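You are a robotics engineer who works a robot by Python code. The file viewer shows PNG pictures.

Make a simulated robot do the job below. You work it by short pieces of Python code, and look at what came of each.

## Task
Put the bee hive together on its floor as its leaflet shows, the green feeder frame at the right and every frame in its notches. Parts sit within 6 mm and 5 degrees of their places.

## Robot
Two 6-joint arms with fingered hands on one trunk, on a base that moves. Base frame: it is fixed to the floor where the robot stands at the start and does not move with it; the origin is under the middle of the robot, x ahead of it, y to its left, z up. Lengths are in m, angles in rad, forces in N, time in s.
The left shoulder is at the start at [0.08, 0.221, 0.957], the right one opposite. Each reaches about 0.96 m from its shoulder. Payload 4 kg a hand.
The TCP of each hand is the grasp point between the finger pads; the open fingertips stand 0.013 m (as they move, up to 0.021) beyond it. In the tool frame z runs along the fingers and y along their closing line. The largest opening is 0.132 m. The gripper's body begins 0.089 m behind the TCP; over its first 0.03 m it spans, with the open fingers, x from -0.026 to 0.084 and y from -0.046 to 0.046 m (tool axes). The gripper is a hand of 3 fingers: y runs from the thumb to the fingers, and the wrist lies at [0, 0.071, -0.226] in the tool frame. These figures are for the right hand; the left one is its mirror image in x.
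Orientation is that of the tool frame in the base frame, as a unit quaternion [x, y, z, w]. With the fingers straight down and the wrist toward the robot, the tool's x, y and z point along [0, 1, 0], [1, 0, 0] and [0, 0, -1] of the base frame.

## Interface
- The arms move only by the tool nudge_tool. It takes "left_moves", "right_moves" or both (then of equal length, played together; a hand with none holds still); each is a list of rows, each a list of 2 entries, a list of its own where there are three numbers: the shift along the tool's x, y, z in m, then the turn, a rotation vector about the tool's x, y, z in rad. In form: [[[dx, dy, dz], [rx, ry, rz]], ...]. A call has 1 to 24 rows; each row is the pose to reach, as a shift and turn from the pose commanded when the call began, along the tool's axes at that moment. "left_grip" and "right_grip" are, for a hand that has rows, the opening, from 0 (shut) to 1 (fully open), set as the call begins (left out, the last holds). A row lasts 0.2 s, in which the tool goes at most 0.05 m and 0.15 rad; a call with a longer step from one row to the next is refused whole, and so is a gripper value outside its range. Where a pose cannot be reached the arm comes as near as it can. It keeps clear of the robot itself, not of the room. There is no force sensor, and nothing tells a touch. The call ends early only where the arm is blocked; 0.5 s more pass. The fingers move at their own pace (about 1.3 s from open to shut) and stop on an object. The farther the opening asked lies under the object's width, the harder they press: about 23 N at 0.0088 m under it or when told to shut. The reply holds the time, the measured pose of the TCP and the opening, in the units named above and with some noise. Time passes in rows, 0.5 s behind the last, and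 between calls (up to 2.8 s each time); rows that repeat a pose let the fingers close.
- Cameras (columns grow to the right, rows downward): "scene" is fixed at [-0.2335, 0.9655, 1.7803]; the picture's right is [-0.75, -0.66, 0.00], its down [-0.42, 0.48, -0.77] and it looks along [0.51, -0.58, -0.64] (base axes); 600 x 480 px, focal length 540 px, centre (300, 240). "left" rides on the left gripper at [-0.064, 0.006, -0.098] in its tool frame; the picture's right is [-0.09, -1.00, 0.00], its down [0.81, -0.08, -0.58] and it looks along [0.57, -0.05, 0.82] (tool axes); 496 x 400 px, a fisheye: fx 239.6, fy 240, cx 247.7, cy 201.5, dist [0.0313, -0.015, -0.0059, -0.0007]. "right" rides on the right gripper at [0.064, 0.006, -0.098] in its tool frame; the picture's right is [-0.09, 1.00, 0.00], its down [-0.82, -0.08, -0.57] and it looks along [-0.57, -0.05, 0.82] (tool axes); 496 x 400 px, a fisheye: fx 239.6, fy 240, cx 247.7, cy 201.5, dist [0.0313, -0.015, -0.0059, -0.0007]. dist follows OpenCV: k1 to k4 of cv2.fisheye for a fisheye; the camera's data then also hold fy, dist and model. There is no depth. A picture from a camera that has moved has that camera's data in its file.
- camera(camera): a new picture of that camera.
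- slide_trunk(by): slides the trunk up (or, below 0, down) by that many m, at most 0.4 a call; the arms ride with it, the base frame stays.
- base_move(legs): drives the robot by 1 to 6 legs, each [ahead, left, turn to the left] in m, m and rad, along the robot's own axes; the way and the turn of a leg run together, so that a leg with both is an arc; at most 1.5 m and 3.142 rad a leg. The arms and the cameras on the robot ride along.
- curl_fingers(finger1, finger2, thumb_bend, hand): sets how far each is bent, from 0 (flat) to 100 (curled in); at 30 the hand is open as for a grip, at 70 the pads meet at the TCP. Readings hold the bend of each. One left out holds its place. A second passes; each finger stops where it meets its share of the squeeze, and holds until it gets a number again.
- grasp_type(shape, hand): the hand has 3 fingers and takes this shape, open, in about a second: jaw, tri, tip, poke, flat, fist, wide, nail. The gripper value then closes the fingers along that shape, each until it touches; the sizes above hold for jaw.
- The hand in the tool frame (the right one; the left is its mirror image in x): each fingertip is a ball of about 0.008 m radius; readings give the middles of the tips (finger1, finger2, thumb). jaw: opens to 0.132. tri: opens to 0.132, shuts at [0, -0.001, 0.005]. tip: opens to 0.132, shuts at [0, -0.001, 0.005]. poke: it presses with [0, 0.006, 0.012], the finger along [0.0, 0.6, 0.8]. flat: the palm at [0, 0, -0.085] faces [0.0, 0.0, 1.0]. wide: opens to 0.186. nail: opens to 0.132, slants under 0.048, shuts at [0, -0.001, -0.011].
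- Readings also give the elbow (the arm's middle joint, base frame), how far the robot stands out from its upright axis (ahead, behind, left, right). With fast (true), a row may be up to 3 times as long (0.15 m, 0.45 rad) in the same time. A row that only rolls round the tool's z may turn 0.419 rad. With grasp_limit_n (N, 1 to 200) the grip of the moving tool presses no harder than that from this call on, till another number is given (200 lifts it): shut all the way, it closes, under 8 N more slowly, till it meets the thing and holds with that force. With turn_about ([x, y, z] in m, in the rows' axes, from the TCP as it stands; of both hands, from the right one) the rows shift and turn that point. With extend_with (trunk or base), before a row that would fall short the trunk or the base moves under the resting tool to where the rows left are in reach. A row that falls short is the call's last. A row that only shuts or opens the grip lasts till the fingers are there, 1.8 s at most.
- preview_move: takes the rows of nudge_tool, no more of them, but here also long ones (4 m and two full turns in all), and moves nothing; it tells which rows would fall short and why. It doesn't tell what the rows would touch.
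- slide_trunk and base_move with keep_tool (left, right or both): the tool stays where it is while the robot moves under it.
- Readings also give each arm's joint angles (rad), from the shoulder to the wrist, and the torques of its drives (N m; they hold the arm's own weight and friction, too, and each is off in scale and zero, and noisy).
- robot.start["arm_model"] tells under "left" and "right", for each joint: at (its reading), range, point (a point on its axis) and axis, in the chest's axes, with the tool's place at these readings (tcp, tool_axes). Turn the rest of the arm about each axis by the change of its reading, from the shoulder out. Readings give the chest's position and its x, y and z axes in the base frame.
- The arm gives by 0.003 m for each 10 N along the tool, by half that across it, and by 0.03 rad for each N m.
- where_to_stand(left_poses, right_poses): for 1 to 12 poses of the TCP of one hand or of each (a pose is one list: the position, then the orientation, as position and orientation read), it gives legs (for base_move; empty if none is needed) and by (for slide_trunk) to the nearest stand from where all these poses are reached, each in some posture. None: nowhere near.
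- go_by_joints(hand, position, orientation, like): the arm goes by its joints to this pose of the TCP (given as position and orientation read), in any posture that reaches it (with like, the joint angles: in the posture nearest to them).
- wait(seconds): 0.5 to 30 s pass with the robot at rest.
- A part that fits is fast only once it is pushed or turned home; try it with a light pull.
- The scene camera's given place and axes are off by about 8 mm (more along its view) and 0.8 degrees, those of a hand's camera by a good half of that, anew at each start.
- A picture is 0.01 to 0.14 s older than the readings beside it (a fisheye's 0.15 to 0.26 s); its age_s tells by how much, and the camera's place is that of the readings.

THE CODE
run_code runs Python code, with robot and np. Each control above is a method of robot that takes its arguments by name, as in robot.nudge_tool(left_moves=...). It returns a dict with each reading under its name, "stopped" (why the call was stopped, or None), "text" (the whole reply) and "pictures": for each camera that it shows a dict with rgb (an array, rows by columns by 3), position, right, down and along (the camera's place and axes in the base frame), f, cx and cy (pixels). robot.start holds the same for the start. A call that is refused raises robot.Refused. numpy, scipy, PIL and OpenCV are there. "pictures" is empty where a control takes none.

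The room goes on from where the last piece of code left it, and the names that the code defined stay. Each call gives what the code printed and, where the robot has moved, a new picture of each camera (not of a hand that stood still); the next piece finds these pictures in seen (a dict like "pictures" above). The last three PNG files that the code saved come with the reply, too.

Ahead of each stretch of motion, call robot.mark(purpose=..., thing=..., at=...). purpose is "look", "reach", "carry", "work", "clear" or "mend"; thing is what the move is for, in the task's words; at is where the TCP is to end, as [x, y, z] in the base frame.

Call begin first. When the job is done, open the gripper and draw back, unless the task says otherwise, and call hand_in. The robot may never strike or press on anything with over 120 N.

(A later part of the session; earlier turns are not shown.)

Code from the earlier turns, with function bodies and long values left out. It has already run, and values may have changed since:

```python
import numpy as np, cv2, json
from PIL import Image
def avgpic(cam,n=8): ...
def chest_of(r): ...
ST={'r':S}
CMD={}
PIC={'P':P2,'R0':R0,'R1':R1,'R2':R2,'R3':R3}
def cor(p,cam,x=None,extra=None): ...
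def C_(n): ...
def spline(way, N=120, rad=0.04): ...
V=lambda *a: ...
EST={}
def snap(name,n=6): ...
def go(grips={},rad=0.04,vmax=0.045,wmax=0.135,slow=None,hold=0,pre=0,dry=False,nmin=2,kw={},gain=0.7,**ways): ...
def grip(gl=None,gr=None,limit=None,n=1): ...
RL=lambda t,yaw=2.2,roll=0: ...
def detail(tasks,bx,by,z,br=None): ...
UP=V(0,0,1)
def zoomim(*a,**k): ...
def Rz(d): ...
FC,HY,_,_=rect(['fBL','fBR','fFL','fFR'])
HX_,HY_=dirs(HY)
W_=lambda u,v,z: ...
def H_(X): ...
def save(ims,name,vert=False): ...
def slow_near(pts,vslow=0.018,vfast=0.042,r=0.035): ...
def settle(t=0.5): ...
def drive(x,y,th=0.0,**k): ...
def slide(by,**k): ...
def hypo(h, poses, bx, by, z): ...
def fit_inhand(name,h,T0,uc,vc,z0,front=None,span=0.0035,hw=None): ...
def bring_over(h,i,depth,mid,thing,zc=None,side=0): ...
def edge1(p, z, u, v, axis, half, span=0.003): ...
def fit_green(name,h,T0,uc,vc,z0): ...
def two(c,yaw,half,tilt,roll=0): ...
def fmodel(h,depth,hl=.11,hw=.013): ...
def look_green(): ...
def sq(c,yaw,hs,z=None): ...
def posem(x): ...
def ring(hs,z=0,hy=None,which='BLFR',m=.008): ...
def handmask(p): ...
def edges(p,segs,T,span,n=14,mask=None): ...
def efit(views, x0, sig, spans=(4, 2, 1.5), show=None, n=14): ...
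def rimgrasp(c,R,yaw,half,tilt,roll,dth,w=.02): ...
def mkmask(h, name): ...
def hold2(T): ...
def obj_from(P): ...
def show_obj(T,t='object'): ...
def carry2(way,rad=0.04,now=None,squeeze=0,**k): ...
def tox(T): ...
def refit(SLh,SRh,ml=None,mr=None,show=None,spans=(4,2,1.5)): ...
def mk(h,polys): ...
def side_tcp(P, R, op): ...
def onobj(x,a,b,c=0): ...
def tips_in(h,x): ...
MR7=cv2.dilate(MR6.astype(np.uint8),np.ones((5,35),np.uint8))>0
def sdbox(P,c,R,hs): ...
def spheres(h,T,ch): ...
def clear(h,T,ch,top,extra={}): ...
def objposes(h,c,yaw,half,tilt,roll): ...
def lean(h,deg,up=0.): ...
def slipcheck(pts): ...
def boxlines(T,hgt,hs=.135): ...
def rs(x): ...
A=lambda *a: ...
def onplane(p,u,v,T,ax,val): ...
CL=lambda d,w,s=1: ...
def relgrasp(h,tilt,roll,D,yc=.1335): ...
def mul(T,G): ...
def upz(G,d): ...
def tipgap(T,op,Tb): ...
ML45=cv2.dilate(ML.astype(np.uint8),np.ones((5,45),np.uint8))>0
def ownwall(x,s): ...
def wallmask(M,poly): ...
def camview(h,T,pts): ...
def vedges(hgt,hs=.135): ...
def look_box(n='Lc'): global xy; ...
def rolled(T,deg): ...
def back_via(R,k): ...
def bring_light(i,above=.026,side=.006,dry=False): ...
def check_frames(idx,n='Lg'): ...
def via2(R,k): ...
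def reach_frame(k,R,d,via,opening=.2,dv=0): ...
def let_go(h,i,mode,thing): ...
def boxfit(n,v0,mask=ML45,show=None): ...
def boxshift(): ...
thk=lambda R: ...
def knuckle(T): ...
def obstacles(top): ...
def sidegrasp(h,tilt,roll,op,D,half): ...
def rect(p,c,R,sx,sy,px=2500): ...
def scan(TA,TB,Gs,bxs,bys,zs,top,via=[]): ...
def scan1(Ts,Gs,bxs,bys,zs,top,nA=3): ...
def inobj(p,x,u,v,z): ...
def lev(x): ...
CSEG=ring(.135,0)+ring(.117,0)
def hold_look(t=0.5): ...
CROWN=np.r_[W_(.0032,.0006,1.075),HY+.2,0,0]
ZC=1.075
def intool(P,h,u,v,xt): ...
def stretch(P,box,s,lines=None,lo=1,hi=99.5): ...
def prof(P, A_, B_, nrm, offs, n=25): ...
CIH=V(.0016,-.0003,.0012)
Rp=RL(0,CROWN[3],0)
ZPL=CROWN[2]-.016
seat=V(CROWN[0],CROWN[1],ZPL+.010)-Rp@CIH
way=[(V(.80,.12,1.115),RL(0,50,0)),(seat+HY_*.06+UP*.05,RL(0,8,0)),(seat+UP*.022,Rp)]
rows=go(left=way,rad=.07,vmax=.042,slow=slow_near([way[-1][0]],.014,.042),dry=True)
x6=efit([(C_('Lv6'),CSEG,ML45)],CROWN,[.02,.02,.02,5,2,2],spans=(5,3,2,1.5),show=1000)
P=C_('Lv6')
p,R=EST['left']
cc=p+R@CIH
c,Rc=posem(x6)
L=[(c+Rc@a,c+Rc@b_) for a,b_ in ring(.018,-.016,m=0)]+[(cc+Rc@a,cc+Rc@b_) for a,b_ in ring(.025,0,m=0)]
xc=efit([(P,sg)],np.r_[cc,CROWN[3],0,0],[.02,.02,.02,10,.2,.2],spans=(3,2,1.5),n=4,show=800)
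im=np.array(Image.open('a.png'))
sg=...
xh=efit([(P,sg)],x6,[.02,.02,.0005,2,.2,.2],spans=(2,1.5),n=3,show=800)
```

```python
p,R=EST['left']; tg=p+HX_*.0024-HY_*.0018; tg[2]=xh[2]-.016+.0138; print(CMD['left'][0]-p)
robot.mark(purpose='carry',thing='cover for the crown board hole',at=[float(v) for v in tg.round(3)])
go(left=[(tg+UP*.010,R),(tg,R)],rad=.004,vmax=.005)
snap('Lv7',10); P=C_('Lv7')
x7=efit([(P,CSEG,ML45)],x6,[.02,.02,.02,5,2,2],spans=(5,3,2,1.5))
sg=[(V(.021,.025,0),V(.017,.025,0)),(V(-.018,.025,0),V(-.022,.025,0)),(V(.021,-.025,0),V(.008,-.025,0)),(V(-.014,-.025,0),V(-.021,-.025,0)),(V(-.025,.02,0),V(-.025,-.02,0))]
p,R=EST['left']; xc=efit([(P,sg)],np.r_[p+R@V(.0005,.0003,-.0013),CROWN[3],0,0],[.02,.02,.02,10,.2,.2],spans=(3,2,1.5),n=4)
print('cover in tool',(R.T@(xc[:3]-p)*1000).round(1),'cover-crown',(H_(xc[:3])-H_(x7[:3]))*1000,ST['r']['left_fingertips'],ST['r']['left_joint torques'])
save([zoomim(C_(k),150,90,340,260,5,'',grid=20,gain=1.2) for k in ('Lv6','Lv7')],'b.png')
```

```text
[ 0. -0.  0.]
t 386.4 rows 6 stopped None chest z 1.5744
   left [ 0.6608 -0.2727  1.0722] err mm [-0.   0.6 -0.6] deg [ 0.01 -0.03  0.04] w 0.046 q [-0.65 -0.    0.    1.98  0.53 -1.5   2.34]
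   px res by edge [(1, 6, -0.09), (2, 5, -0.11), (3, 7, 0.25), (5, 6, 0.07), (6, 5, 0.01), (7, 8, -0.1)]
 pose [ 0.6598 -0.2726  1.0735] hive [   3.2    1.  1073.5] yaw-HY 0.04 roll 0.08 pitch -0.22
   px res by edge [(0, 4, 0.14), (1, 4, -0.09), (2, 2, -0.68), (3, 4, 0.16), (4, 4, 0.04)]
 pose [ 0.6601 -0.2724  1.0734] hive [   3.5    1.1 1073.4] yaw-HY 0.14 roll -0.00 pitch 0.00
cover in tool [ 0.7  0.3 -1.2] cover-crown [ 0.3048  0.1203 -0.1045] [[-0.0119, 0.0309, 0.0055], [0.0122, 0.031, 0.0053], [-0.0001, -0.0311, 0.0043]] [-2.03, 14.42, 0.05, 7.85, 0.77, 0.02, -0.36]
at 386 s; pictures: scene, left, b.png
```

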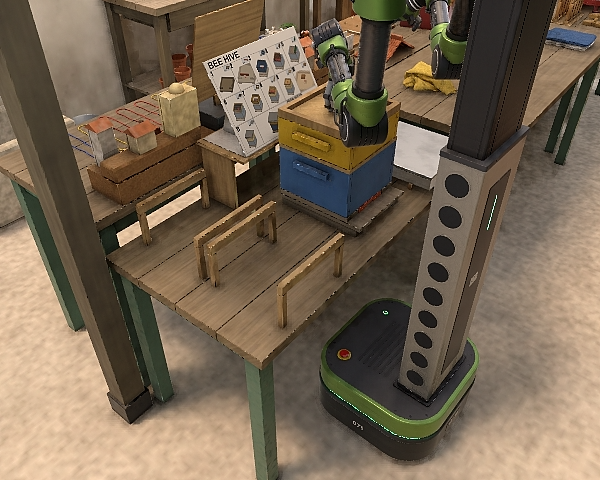

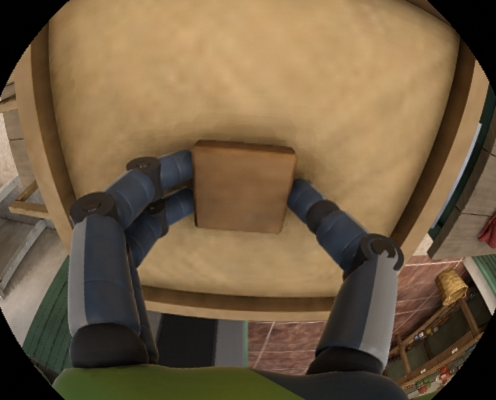

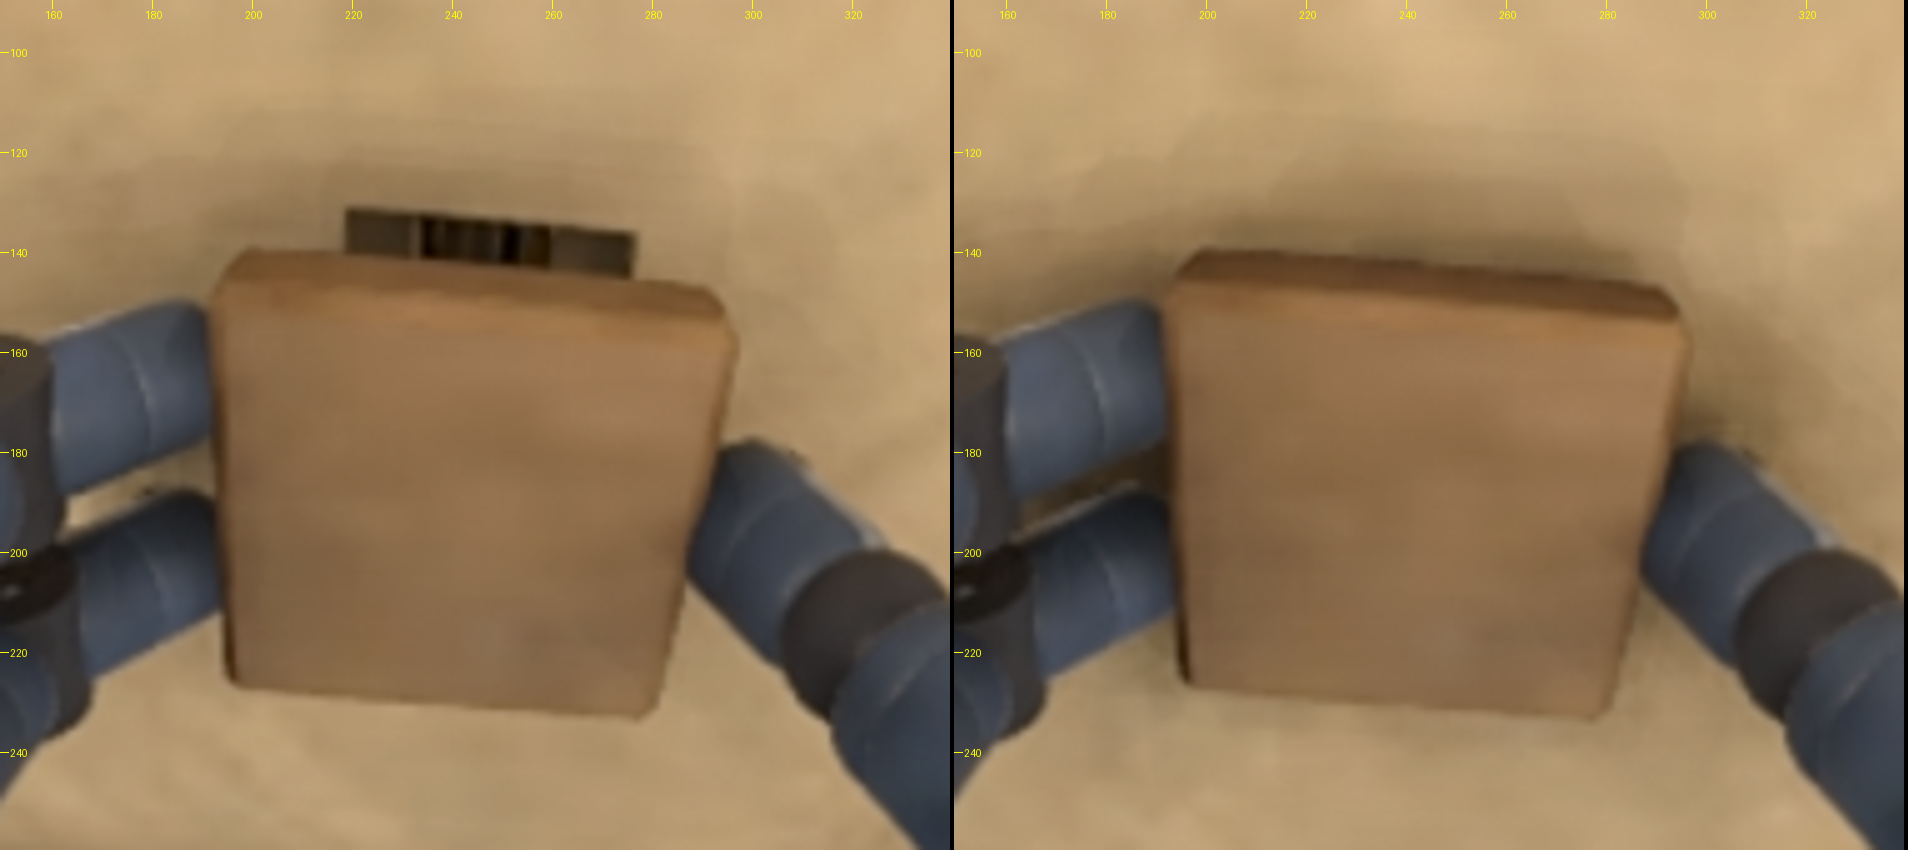

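```python
p,R=CMD['left']
robot.mark(purpose='clear',thing='cover for the crown board hole',at=[float(v) for v in (p+UP*.045).round(3)])
grip(gl=.47)
snap('Lv8',10); P=C_('Lv8')
x8=efit([(P,CSEG,ML45)],x6,[.02,.02,.02,5,2,2],spans=(5,3,2,1.5))
sg2=[(V(.021,.025,0),V(-.021,.025,0)),(V(.021,-.025,0),V(-.021,-.025,0)),(V(-.025,.02,0),V(-.025,-.02,0))]
xc8=efit([(P,sg2)],xc-np.r_[0,0,.003,0,0,0],[.02,.02,.02,10,.2,.2],spans=(6,3,2,1.5),n=8,show=900)
print('cover-crown',(H_(xc8[:3])-H_(x8[:3]))*1000)
save([zoomim(C_(k),150,90,340,260,5,'',grid=20,gain=1.2) for k in ('Lv7','Lv8')],'b.png')
```

```text
t 387.5 left [ 0.6609 -0.2726  1.0722] w 0.0606 [[-0.0115, 0.0392, 0.0053], [0.0119, 0.0376, 0.0045], [0.0001, -0.0391, 0.0035]] [-3.03, 14.99, -0.09, 8.27, 0.71, 0.04, -0.35]
   px res by edge [(1, 6, -0.04), (2, 4, -0.19), (3, 5, 0.15), (5, 6, 0.07), (6, 5, 0.06), (7, 8, -0.04)]
 pose [ 0.6603 -0.2732  1.0742] hive [   3.6    0.4 1074.2] yaw-HY 0.04 roll 0.12 pitch -0.19
   px res by edge [(0, 8, 0.02), (1, 7, -0.08), (2, 8, 0.05)]
 pose [ 0.6553 -0.2726  1.0635] hive [  -1.4    1.1 1063.5] yaw-HY 0.54 roll 0.00 pitch 0.00
cover-crown [ -4.99     0.7052 -10.6125]
at 388 s; pictures: scene, left, a.png, b.png
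```

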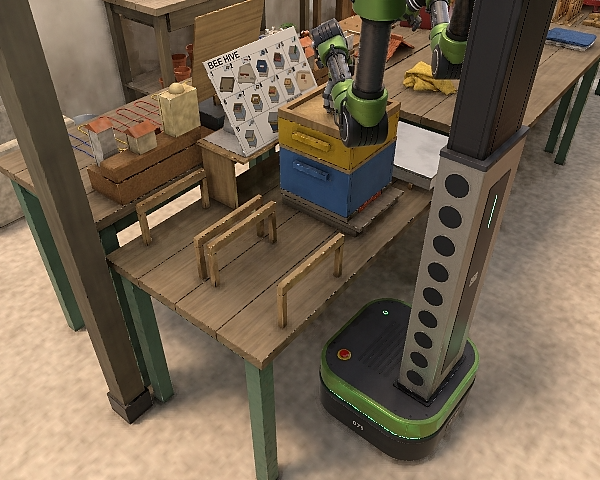

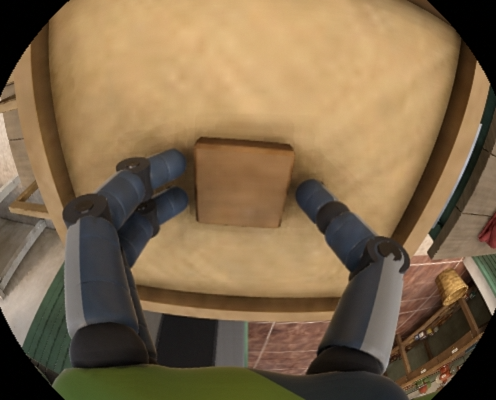

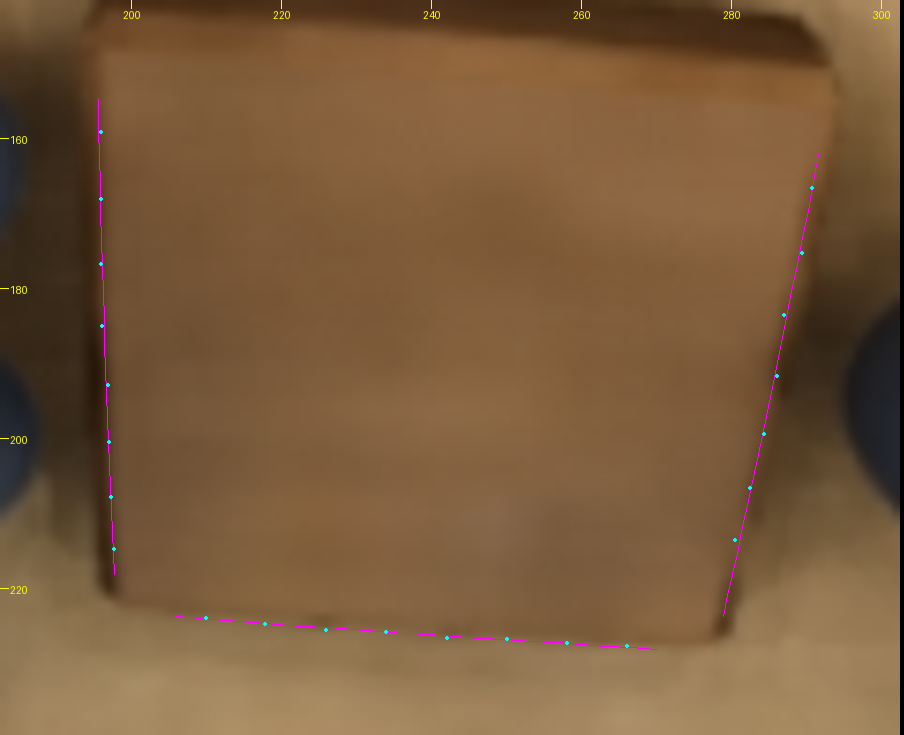

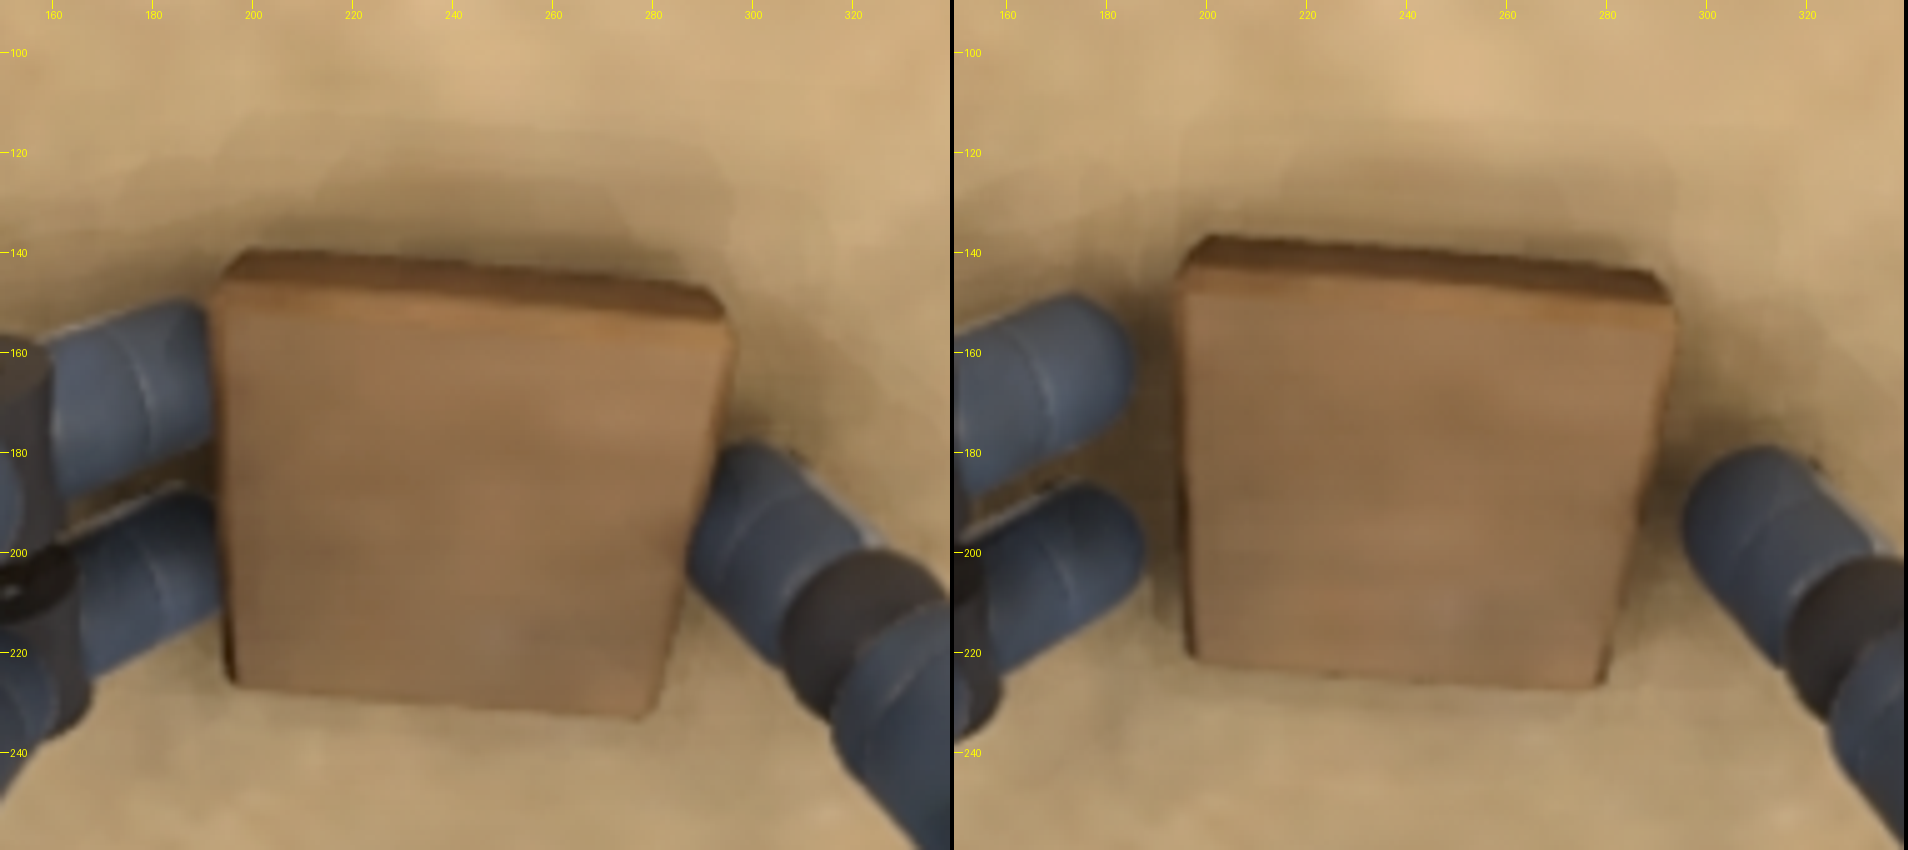

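```python
for hs in (.151,.153,.155):
    xr_=efit([(C_('Rroof0'),ring(hs,0),MR7),(PIC['S359'],ring(hs,0,which='RB'))],[.584,-.652,.793,2.2,0,0],[.02,.02,.02,5,.3,.3],spans=(5,3,2,1.5),show=900 if hs==.153 else None)
    if hs==.153: XR=xr_
c,R=posem(XR); L=[(c+R@a,c+R@b_) for a,b_ in ring(.153,0,m=0)+ring(.153,-.042,which='FL',m=0)]
save([zoomim(PIC['S359'],380,105,485,205,9,'',lines=L,grid=20),zoomim(PIC['S359'],380,105,485,205,9,'',grid=20)],'b.png')
save([zoomim(C_('Rcr'),290,100,470,300,4.8,'',lines=L,grid=20),zoomim(C_('Rcr'),290,100,470,300,4.8,'',grid=20,gain=1.5)],'c.png')
```

```text
px res by edge [(0, 12, 0.08), (1, 8, -0.05), (2, 10, -0.42), (3, 13, 0.0)]
   px res by edge [(0, 14, -0.03), (1, 2, -0.55)]
 pose [ 0.5862 -0.6569  0.7971] hive [ -83.2 -380.6  797.1] yaw-HY 0.07 roll 1.48 pitch 0.50
   px res by edge [(0, 12, 0.01), (1, 8, 0.02), (2, 9, -0.28), (3, 13, 0.01)]
   px res by edge [(0, 14, -0.01), (1, 2, -0.59)]
 pose [ 0.5841 -0.6547  0.7932] hive [ -85.2 -378.4  793.2] yaw-HY 0.05 roll -0.01 pitch 0.16
   px res by edge [(0, 12, -0.1), (1, 8, -0.05), (2, 9, 0.31), (3, 13, 0.05)]
   px res by edge [(0, 14, 0.02), (1, 2, -0.64)]
 pose [ 0.5819 -0.6532  0.7893] hive [ -87.4 -376.8  789.3] yaw-HY 0.34 roll -1.25 pitch -0.04
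at 388 s; pictures: a.png, b.png, c.png
```

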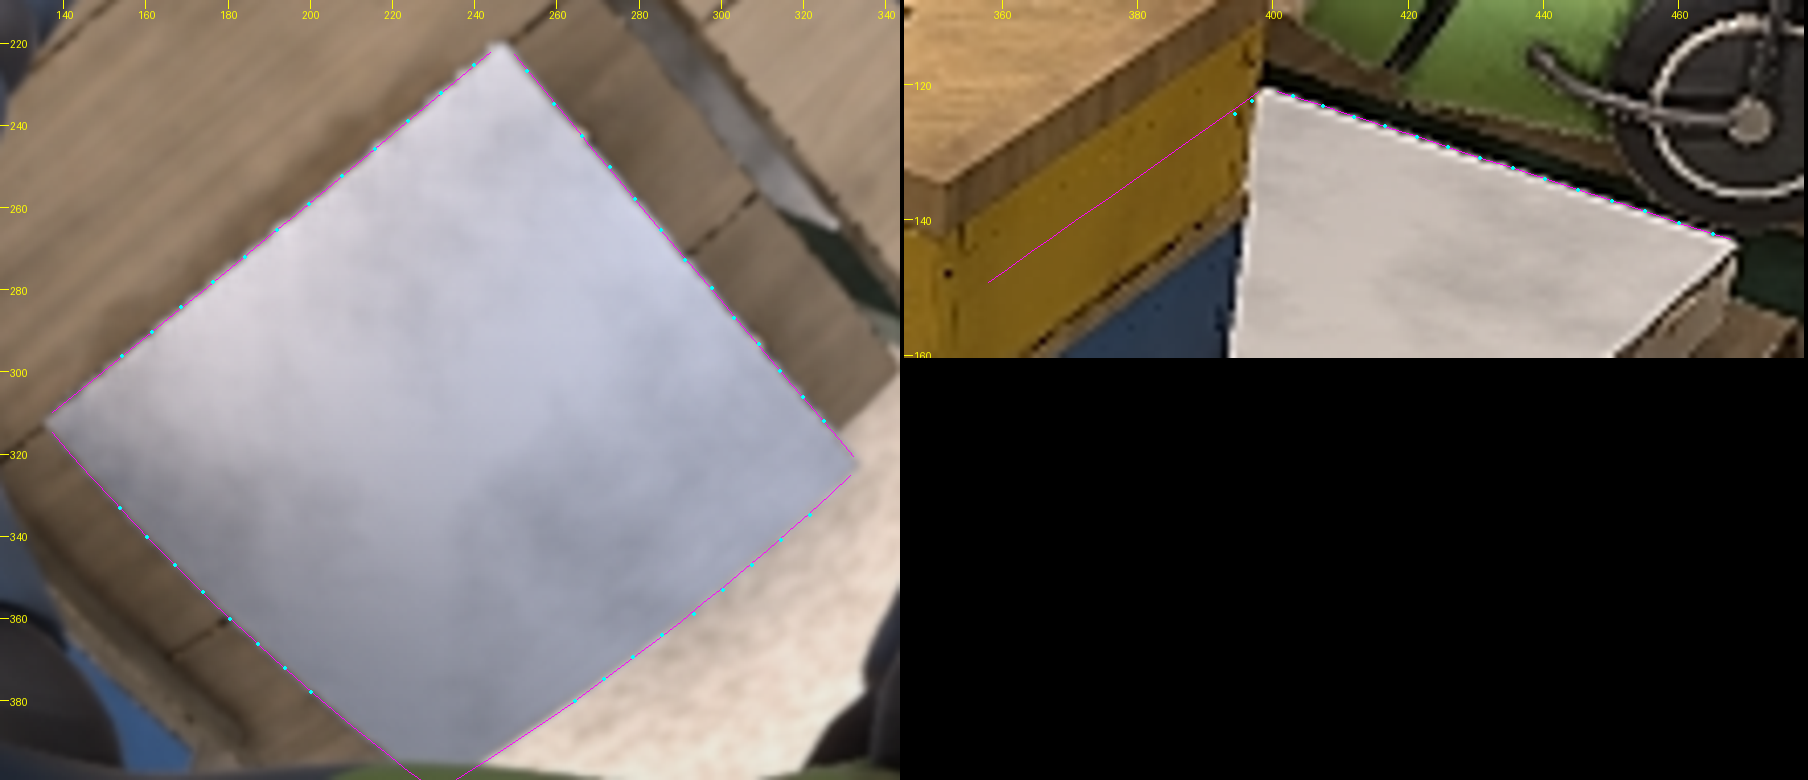

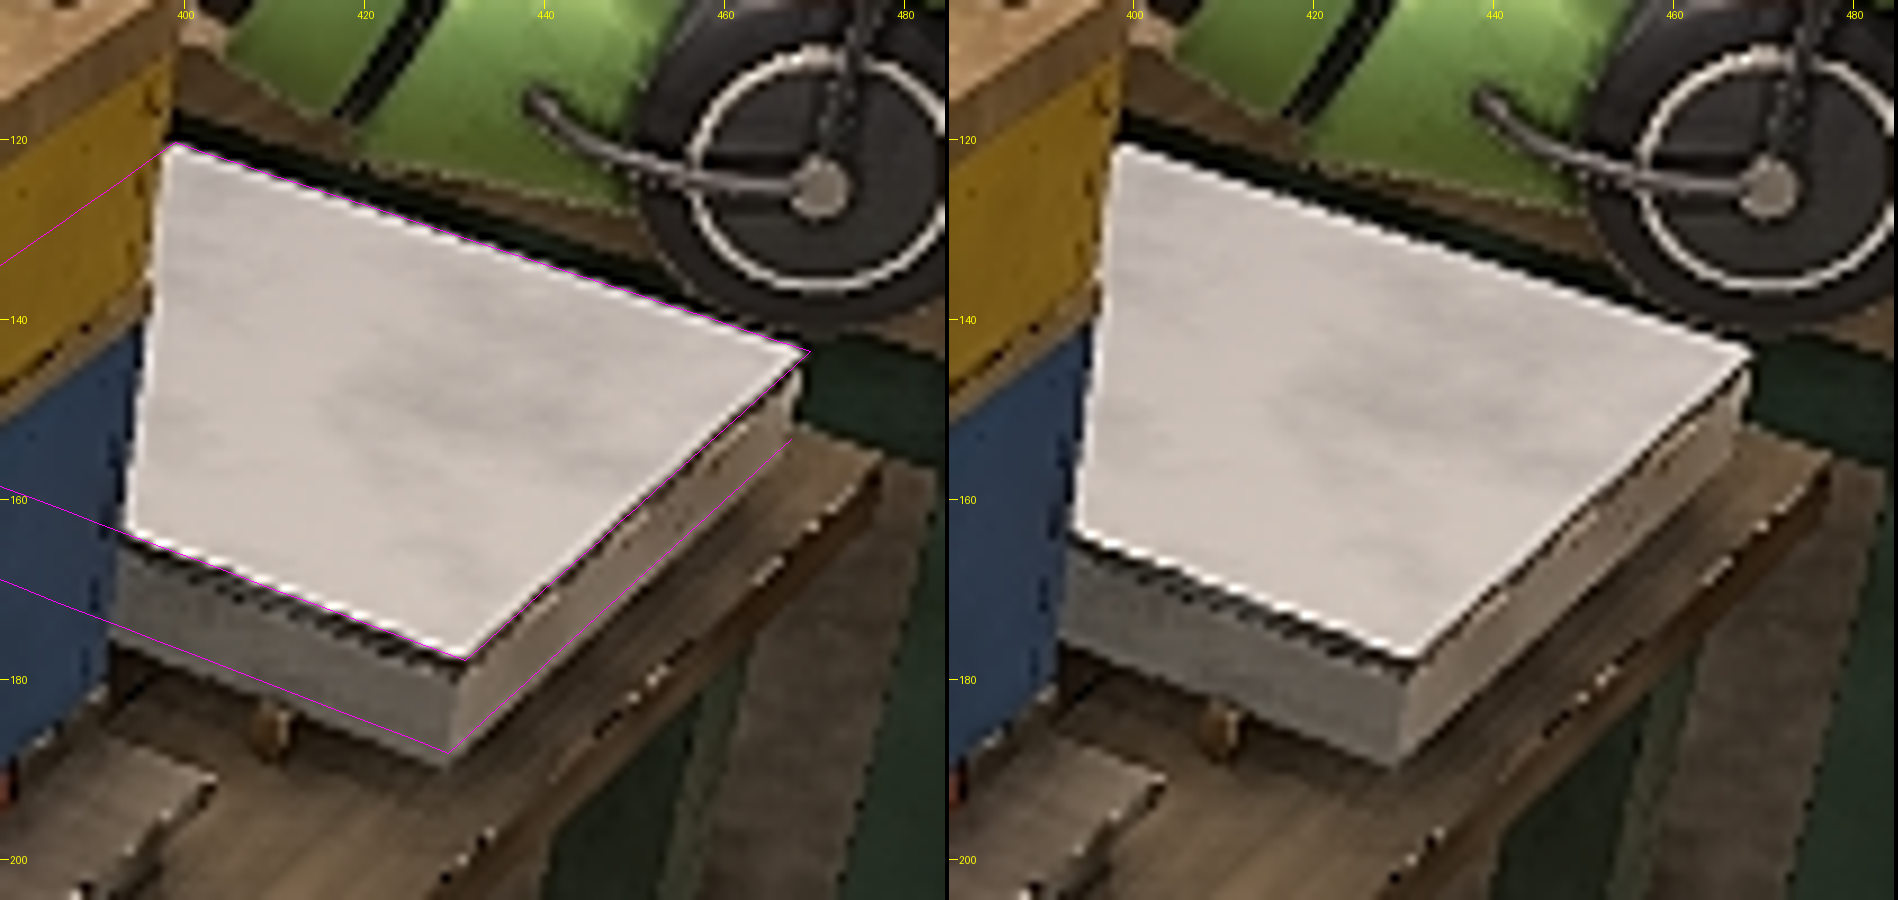

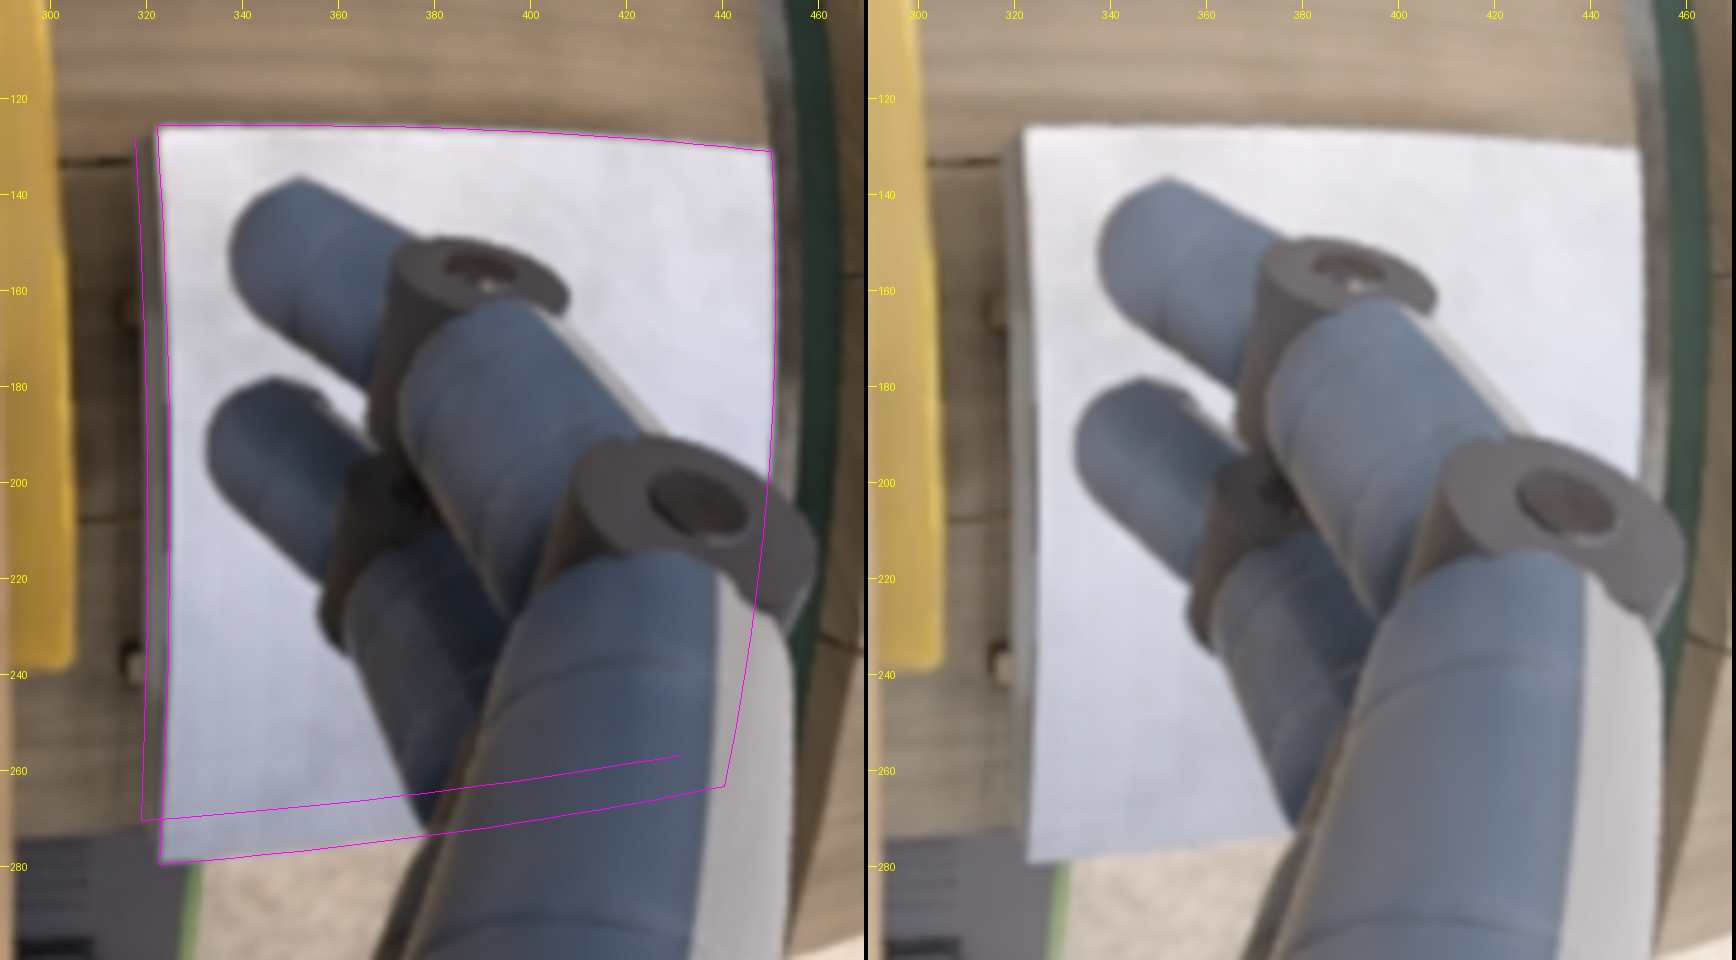

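```python
TR0=(V(.5841,-.6547,.7932),Rz(1.97)); TR1=(W_(.003,.0006,1.086),Rz(HY+.1))
def roofgrasp(h,tilt,op,D,gap=0,cl=.0115):
    dist=op*.132+.0166
    roll=np.degrees(np.arcsin((D+cl-.0013*np.cos(np.radians(tilt)))/dist/np.cos(np.radians(tilt))))
    return sidegrasp(h,tilt,roll,op,D,.153+gap),roll
TsR=[TR0,(TR0[0]+UP*.08,TR0[1]),(TR0[0]+UP*.16,TR0[1]),(V(.595,-.64,1.15),Rz(HY)),(V(.62,-.52,1.16),Rz(HY)),(TR1[0]+UP*.07,TR1[1]),TR1]
for op,D in ((.88,.018),(.88,.022)):
    for tl in (36,40,45,50):
        G,ro=roofgrasp('left',tl,op,D); print(op,D,'left',tl,round(ro,1),[o[:4]+(o[4][1],o[4][2]['hive'],o[4][2]['m']) for o in scan1(TsR,{'left':G},[.06,.10,.14],[-.47,-.43],[1.5,1.54,1.58],ZC)[:3]])
    for tr in (12,18,24,30,36):
        G,ro=roofgrasp('right',tr,op,D); print(op,D,'right',tr,round(ro,1),[o[:4]+(o[4][1],o[4][2]['m']) for o in scan1(TsR,{'right':G},[.06,.10,.14],[-.47,-.43],[1.5,1.54,1.58],ZC)[:3]])
```

```text
0.88 0.018 left 36 15.4 [(0.18, 0.06, -0.43, 1.5, 5, 0.126, 0.18), (0.18, 0.1, -0.43, 1.54, 5, 0.126, 0.18), (0.16, 0.06, -0.47, 1.54, 5, 0.126, 0.16)]
0.88 0.018 left 40 16.3 [(0.21, 0.06, -0.43, 1.5, 5, 0.121, 0.21), (0.21, 0.1, -0.43, 1.54, 5, 0.121, 0.21), (0.19, 0.06, -0.47, 1.54, 5, 0.121, 0.19)]
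0.88 0.018 left 45 17.7 [(0.24, 0.06, -0.43, 1.5, 5, 0.113, 0.24), (0.2, 0.1, -0.43, 1.5, 5, 0.113, 0.2), (0.2, 0.1, -0.43, 1.54, 0, 0.048, 0.7)]
0.88 0.018 left 50 19.6 [(0.26, 0.06, -0.43, 1.5, 5, 0.105, 0.26), (0.22, 0.1, -0.43, 1.5, 5, 0.105, 0.22), (0.19, 0.06, -0.47, 1.5, 5, 0.105, 0.19)]
0.88 0.018 right 12 12.6 [(-0.08, 0.06, -0.47, 1.54, 3, -0.08), (-0.08, 0.1, -0.47, 1.58, 3, -0.08), (-0.12, 0.14, -0.47, 1.58, 3, -0.12)]
0.88 0.018 right 18 12.9 [(-0.03, 0.1, -0.47, 1.58, 3, -0.03), (-0.04, 0.06, -0.47, 1.54, 3, -0.04), (-0.08, 0.1, -0.47, 1.54, 3, -0.08)]
0.88 0.018 right 24 13.5 [(0.01, 0.1, -0.47, 1.58, 3, 0.01), (0.0, 0.06, -0.47, 1.54, 3, 0.0), (-0.04, 0.06, -0.47, 1.5, 3, -0.04)]
0.88 0.018 right 30 14.3 [(0.05, 0.06, -0.47, 1.54, 3, 0.05), (0.05, 0.1, -0.47, 1.58, 3, 0.05), (0.01, 0.06, -0.47, 1.5, 3, 0.01)]
0.88 0.018 right 36 15.4 [(0.08, 0.06, -0.47, 1.54, 0, 0.08), (0.05, 0.06, -0.47, 1.5, 3, 0.05), (0.04, 0.1, -0.47, 1.54, 3, 0.04)]
0.88 0.022 left 36 17.6 [(0.17, 0.06, -0.43, 1.5, 5, 0.123, 0.17), (0.17, 0.1, -0.43, 1.54, 5, 0.123, 0.17), (0.15, 0.06, -0.47, 1.54, 5, 0.123, 0.15)]
0.88 0.022 left 40 18.6 [(0.2, 0.06, -0.43, 1.5, 5, 0.117, 0.2), (0.19, 0.1, -0.43, 1.54, 5, 0.117, 0.19), (0.17, 0.06, -0.47, 1.54, 5, 0.117, 0.17)]
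0.88 0.022 left 45 20.3 [(0.22, 0.06, -0.43, 1.5, 5, 0.11, 0.22), (0.18, 0.1, -0.43, 1.54, 0, 0.045, 0.7), (0.17, 0.1, -0.43, 1.5, 5, 0.11, 0.17)]
0.88 0.022 left 50 22.5 [(0.23, 0.06, -0.43, 1.5, 5, 0.102, 0.23), (0.18, 0.1, -0.43, 1.5, 5, 0.102, 0.18), (0.16, 0.06, -0.47, 1.5, 5, 0.102, 0.16)]
0.88 0.022 right 12 14.4 [(-0.08, 0.06, -0.47, 1.54, 3, -0.08), (-0.12, 0.06, -0.47, 1.5, 3, -0.12), (-0.12, 0.14, -0.47, 1.58, 3, -0.12)]
0.88 0.022 right 18 14.8 [(-0.04, 0.06, -0.47, 1.54, 3, -0.04), (-0.04, 0.1, -0.47, 1.58, 3, -0.04), (-0.08, 0.06, -0.47, 1.5, 3, -0.08)]
0.88 0.022 right 24 15.5 [(-0.0, 0.06, -0.47, 1.54, 3, -0.0), (-0.0, 0.1, -0.47, 1.58, 3, -0.0), (-0.04, 0.06, -0.47, 1.5, 3, -0.04)]
0.88 0.022 right 30 16.4 [(0.04, 0.06, -0.47, 1.54, 3, 0.04), (-0.0, 0.06, -0.47, 1.5, 3, -0.0), (-0.01, 0.1, -0.47, 1.54, 3, -0.01)]
0.88 0.022 right 36 17.6 [(0.04, 0.06, -0.47, 1.5, 3, 0.04), (0.02, 0.06, -0.47, 1.54, 0, 0.02), (0.02, 0.1, -0.47, 1.54, 3, 0.02)]
at 388 s; pictures: none, as the robot has not moved
```

```python
G,ro=roofgrasp('right',30,.88,.019)
for st in [(.06,-.47,1.54),(.10,-.47,1.58),(.06,-.47,1.58),(.02,-.47,1.52)]:
    print(st); detail([('right',)+mul(T,G) for T in TsR+[(V(.66,-.64,1.15),Rz(HY)),(V(.70,-.64,1.15),Rz(HY)),(V(.68,-.52,1.15),Rz(HY))]],*st)
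```

```text
(0.06, -0.47, 1.54)
   right [ 0.5765 -0.7537  0.7932] (array([ 0.51,  0.24,  0.  ,  0.75, -2.11,  1.45, -2.79]), np.float64(0.22), array([ 0.25, -0.75,  1.19]))
   right [ 0.5765 -0.7537  0.8732] (array([ 0.51,  0.09,  0.  ,  1.22, -2.13,  1.61, -2.51]), np.float64(0.39), array([ 0.2 , -0.73,  1.17]))
   right [ 0.5765 -0.7537  0.9532] (array([ 0.51,  0.03,  0.  ,  1.53, -2.1 ,  1.74, -2.3 ]), np.float64(0.26), array([ 0.18, -0.72,  1.17]))
   right [ 0.5873 -0.739   1.15  ] (array([ 0.46,  0.13,  0.  ,  2.  , -1.96,  1.96, -1.75]), np.float64(0.05), array([ 0.21, -0.73,  1.17]))
   right [ 0.6123 -0.619   1.16  ] (array([ 0.15,  0.11,  0.  ,  2.06, -2.09,  1.74, -1.59]), np.float64(0.27), array([ 0.22, -0.7 ,  1.17]))
   right [ 0.6521 -0.372   1.156 ] (array([-0.43,  0.29,  0.  ,  1.8 , -2.41,  1.31, -1.35]), np.float64(0.46), array([ 0.27, -0.63,  1.19]))
   right [ 0.6521 -0.372   1.086 ] (array([-0.43,  0.23,  0.  ,  1.66, -2.36,  1.17, -1.49]), np.float64(0.5), array([ 0.25, -0.64,  1.18]))
   right [ 0.6523 -0.739   1.15  ] (array([ 0.4 ,  0.27,  0.  ,  1.81, -2.  ,  1.89, -1.77]), np.float64(0.12), array([ 0.26, -0.74,  1.19]))
   right [ 0.6923 -0.739   1.15  ] (array([ 0.37,  0.36,  0.  ,  1.67, -2.02,  1.85, -1.8 ]), np.float64(0.16), array([ 0.3 , -0.75,  1.2 ]))
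   right [ 0.6723 -0.619   1.15  ] (array([ 0.13,  0.24,  0.  ,  1.85, -2.11,  1.69, -1.65]), np.float64(0.32), array([ 0.26, -0.71,  1.19]))
(0.1, -0.47, 1.58)
   right [ 0.5765 -0.7537  0.7932] (array([ 0.56,  0.26,  0.  ,  0.55, -2.12,  1.39, -2.96]), np.float64(0.04), array([ 0.29, -0.76,  1.23]))
   right [ 0.5765 -0.7537  0.8732] (array([ 0.56,  0.04,  0.  ,  1.15, -2.15,  1.59, -2.64]), np.float64(0.36), array([ 0.22, -0.72,  1.21]))
   right [ 0.5765 -0.7537  0.9532] (array([ 0.56, -0.04,  0.  ,  1.49, -2.13,  1.73, -2.42]), np.float64(0.27), array([ 0.2, -0.7,  1.2]))
   right [ 0.5873 -0.739   1.15  ] (array([ 0.51, -0.  ,  0.  ,  2.03, -1.98,  1.96, -1.86]), np.float64(0.04), array([ 0.21, -0.71,  1.2 ]))
   right [ 0.6123 -0.619   1.16  ] (array([ 0.16, -0.04,  0.  ,  2.1 , -2.09,  1.7 , -1.69]), np.float64(0.31), array([ 0.2, -0.7,  1.2]))
   right [ 0.6521 -0.372   1.156 ] (array([-0.47,  0.16,  0.  ,  1.85, -2.42,  1.23, -1.38]), np.float64(0.44), array([ 0.27, -0.65,  1.22]))
   right [ 0.6521 -0.372   1.086 ] (array([-0.47,  0.12,  0.  ,  1.69, -2.36,  1.09, -1.52]), np.float64(0.5), array([ 0.25, -0.65,  1.21]))
   right [ 0.6523 -0.739   1.15  ] (array([ 0.44,  0.14,  0.  ,  1.86, -2.01,  1.89, -1.86]), np.float64(0.12), array([ 0.26, -0.73,  1.21]))
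   right [ 0.6923 -0.739   1.15  ] (array([ 0.4 ,  0.23,  0.  ,  1.73, -2.03,  1.84, -1.88]), np.float64(0.16), array([ 0.29, -0.74,  1.22]))
   right [ 0.6723 -0.619   1.15  ] (array([ 0.14,  0.1 ,  0.  ,  1.91, -2.11,  1.66, -1.73]), np.float64(0.35), array([ 0.25, -0.7 ,  1.21]))
(0.06, -0.47, 1.58)
   right [ 0.5765 -0.7537  0.7932] None
   right [ 0.5765 -0.7537  0.8732] (array([ 0.51,  0.15,  0.  ,  1.02, -2.13,  1.54, -2.63]), np.float64(0.37), array([ 0.22, -0.74,  1.21]))
   right [ 0.5765 -0.7537  0.9532] (array([ 0.51,  0.05,  0.  ,  1.39, -2.12,  1.68, -2.4 ]), np.float64(0.33), array([ 0.19, -0.72,  1.21]))
   right [ 0.5873 -0.739   1.15  ] (array([ 0.46,  0.09,  0.  ,  1.93, -2.  ,  1.92, -1.86]), np.float64(0.09), array([ 0.2 , -0.72,  1.21]))
   right [ 0.6123 -0.619   1.16  ] (array([ 0.15,  0.06,  0.  ,  1.99, -2.1 ,  1.68, -1.69]), np.float64(0.33), array([ 0.2 , -0.7 ,  1.21]))
   right [ 0.6521 -0.372   1.156 ] (array([-0.43,  0.25,  0.  ,  1.73, -2.38,  1.23, -1.43]), np.float64(0.48), array([ 0.26, -0.64,  1.23]))
   right [ 0.6521 -0.372   1.086 ] (array([-0.43,  0.22,  0.  ,  1.57, -2.33,  1.1 , -1.58]), np.float64(0.54), array([ 0.25, -0.64,  1.22]))
   right [ 0.6523 -0.739   1.15  ] (array([ 0.4 ,  0.23,  0.  ,  1.73, -2.03,  1.84, -1.88]), np.float64(0.16), array([ 0.25, -0.74,  1.22]))
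   right [ 0.6923 -0.739   1.15  ] (array([ 0.37,  0.33,  0.  ,  1.6 , -2.05,  1.8 , -1.9 ]), np.float64(0.21), array([ 0.29, -0.75,  1.24]))
   right [ 0.6723 -0.619   1.15  ] (array([ 0.13,  0.2 ,  0.  ,  1.78, -2.11,  1.63, -1.74]), np.float64(0.38), array([ 0.25, -0.71,  1.22]))
(0.02, -0.47, 1.52)
   right [ 0.5765 -0.7537  0.7932] (array([ 0.46,  0.32,  0.  ,  0.69, -2.1 ,  1.43, -2.74]), np.float64(0.26), array([ 0.24, -0.76,  1.18]))
   right [ 0.5765 -0.7537  0.8732] (array([ 0.46,  0.17,  0.  ,  1.18, -2.11,  1.6 , -2.46]), np.float64(0.41), array([ 0.19, -0.74,  1.16]))
   right [ 0.5765 -0.7537  0.9532] (array([ 0.46,  0.13,  0.  ,  1.48, -2.09,  1.73, -2.24]), np.float64(0.28), array([ 0.17, -0.73,  1.15]))
   right [ 0.5873 -0.739   1.15  ] (array([ 0.42,  0.24,  0.  ,  1.92, -1.96,  1.94, -1.7 ]), np.float64(0.07), array([ 0.21, -0.74,  1.16]))
   right [ 0.6123 -0.619   1.16  ] (array([ 0.13,  0.23,  0.  ,  1.96, -2.09,  1.74, -1.56]), np.float64(0.26), array([ 0.22, -0.71,  1.16]))
   right [ 0.6521 -0.372   1.156 ] (array([-0.39,  0.4 ,  0.  ,  1.69, -2.39,  1.34, -1.37]), np.float64(0.48), array([ 0.27, -0.62,  1.19]))
   right [ 0.6521 -0.372   1.086 ] (array([-0.39,  0.34,  0.  ,  1.57, -2.35,  1.21, -1.5 ]), np.float64(0.52), array([ 0.25, -0.63,  1.18]))
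   right [ 0.6523 -0.739   1.15  ] (array([ 0.37,  0.38,  0.  ,  1.7 , -2.01,  1.87, -1.75]), np.float64(0.14), array([ 0.26, -0.75,  1.19]))
   right [ 0.6923 -0.739   1.15  ] (array([ 0.34,  0.48,  0.  ,  1.55, -2.03,  1.82, -1.79]), np.float64(0.18), array([ 0.29, -0.76,  1.2 ]))
   right [ 0.6723 -0.619   1.15  ] (array([ 0.12,  0.36,  0.  ,  1.74, -2.11,  1.68, -1.64]), np.float64(0.32), array([ 0.26, -0.71,  1.18]))
at 388 s; pictures: none, as the robot has not moved
```

```python
def roofway(T0,hov=.065): return [(V(T0[0][0],T0[0][1],.97),1.97),(V(.665,-.635,1.13),HY),(V(.665,-.50,1.158),HY),(TR1[0]+UP*(hov+.005)-HY_*.03,HY+.1),(TR1[0]+UP*(hov-.008),HY+.1)]
B=spline([TR0]+[(p_,Rz(a)) for p_,a in roofway(TR0)],rad=.07)[::7]+[TR1]
print([(H_(b_[0])*1000).round().tolist() for b_ in B])
out=[]
for bx in (.07,.10,.13):
  for z in (1.52,1.55,1.577):
    row=[]
    for h,ts in (('left',(40,44,48)),('right',(21,25,30))):
        for t in ts:
            G,ro=roofgrasp(h,t,.88,.019); o=scan1(B,{h:G},[bx],[-.465],[z],ZC,nA=len(B)-1)[0]; row.append((h[0],t,o[0],o[4][1] if o[4] else None))
    print(bx,z,row)
```

```text
[[-85.0, -378.0, 793.0], [-85.0, -378.0, 836.0], [-85.0, -378.0, 878.0], [-85.0, -378.0, 921.0], [-79.0, -377.0, 962.0], [-67.0, -375.0, 1002.0], [-50.0, -371.0, 1040.0], [-30.0, -367.0, 1078.0], [-15.0, -354.0, 1109.0], [-6.0, -330.0, 1131.0], [-1.0, -294.0, 1144.0], [-0.0, -252.0, 1151.0], [1.0, -210.0, 1156.0], [1.0, -167.0, 1157.0], [2.0, -125.0, 1157.0], [2.0, -82.0, 1157.0], [3.0, -40.0, 1155.0], [3.0, 1.0, 1143.0], [3.0, 1.0, 1086.0]]
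0.07 1.52 [('l', 40, 0.17, 17), ('l', 44, 0.19, 17), ('l', 48, 0.2, 17), ('r', 21, 0.07, 7), ('r', 25, 0.1, 7), ('r', 30, 0.13, 7)]
0.07 1.55 [('l', 40, 0.17, 0), ('l', 44, 0.14, 0), ('l', 48, 0.09, 0), ('r', 21, 0.11, 7), ('r', 25, 0.14, 7), ('r', 30, 0.14, 0)]
0.07 1.577 [('l', 40, -0.11, 0), ('l', 44, -9.0, None), ('l', 48, -9.0, None), ('r', 21, -9.0, None), ('r', 25, -9.0, None), ('r', 30, -9.0, None)]
0.1 1.52 [('l', 40, 0.14, 17), ('l', 44, 0.15, 17), ('l', 48, 0.16, 17), ('r', 21, 0.04, 7), ('r', 25, 0.07, 7), ('r', 30, 0.1, 7)]
0.1 1.55 [('l', 40, 0.17, 17), ('l', 44, 0.18, 17), ('l', 48, 0.17, 0), ('r', 21, 0.07, 8), ('r', 25, 0.1, 8), ('r', 30, 0.14, 7)]
0.1 1.577 [('l', 40, 0.07, 0), ('l', 44, 0.02, 0), ('l', 48, -9.0, None), ('r', 21, 0.08, 0), ('r', 25, 0.09, 0), ('r', 30, 0.05, 0)]
0.13 1.52 [('l', 40, 0.1, 17), ('l', 44, 0.11, 17), ('l', 48, 0.12, 17), ('r', 21, 0.0, 8), ('r', 25, 0.03, 7), ('r', 30, 0.06, 7)]
0.13 1.55 [('l', 40, 0.13, 17), ('l', 44, 0.14, 17), ('l', 48, 0.14, 17), ('r', 21, 0.04, 8), ('r', 25, 0.07, 7), ('r', 30, 0.1, 7)]
0.13 1.577 [('l', 40, 0.15, 17), ('l', 44, 0.11, 0), ('l', 48, 0.05, 0), ('r', 21, 0.08, 7), ('r', 25, 0.11, 7), ('r', 30, 0.07, 0)]
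at 388 s; pictures: none, as the robot has not moved
```

```python
p,R=CMD['left']
go(left=[(p+UP*.052,R)],slow=slow_near([p],.012,.028),gain=.7)
snap('Lv9',10)
robot.mark(purpose='reach',thing='roof',at=[float(v) for v in mul(TR0,roofgrasp('left',40,.88,.019)[0])[0].round(3)])
drive(.122,-.463)
PIC['S395']=P=cor(avgpic('scene',20),'scene')
c,Rc=posem(np.r_[W_(.0034,.0006,1.0745),HY+.1,0,0]); L=[(c+Rc@a,c+Rc@b_) for a,b_ in ring(.025,-.004,m=0)+ring(.025,-.016,m=0,which='LF')+ring(.135,0,m=0)]
save([zoomim(P,312,85,366,125,18,'',lines=L,grid=10),zoomim(P,312,85,366,125,18,'',grid=10)],'a.png')
P=C_('Lv9'); x9=efit([(P,CSEG,ML45)],x6,[.02,.02,.02,5,2,2],spans=(5,3,2,1.5)); c,Rc=posem(x9)
L=[(c+Rc@a,c+Rc@b_) for a,b_ in ring(.025,-.006,m=0)+ring(.025,-.016,m=0,which='B')]
save([zoomim(P,190,80,310,200,8,'',lines=L,grid=20),zoomim(P,190,80,310,200,8,'',grid=20)],'b.png')
```

```text
t 388.8 rows 4 stopped None chest z 1.5743
   left [ 0.6623 -0.2744  1.1235] err mm [ 1.4 -1.6 -0.8] deg [-0.02 -0.   -0.03] w 0.061 q [-0.65  0.05  0.    2.07  0.53 -1.63  2.41]
base [0.1216, -0.4575, 0.012] stopped None []
   px res by edge [(0, 1, -0.0), (1, 7, -0.08), (2, 5, -0.21), (3, 9, 0.05), (4, 3, -0.0), (5, 8, 0.03), (6, 5, 0.18), (7, 8, -0.06)]
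 pose [ 0.6585 -0.2736  1.0778] hive [   1.8    0.  1077.8] yaw-HY 0.02 roll 0.02 pitch -0.14
at 392 s; pictures: scene, right, left, a.png, b.png
```

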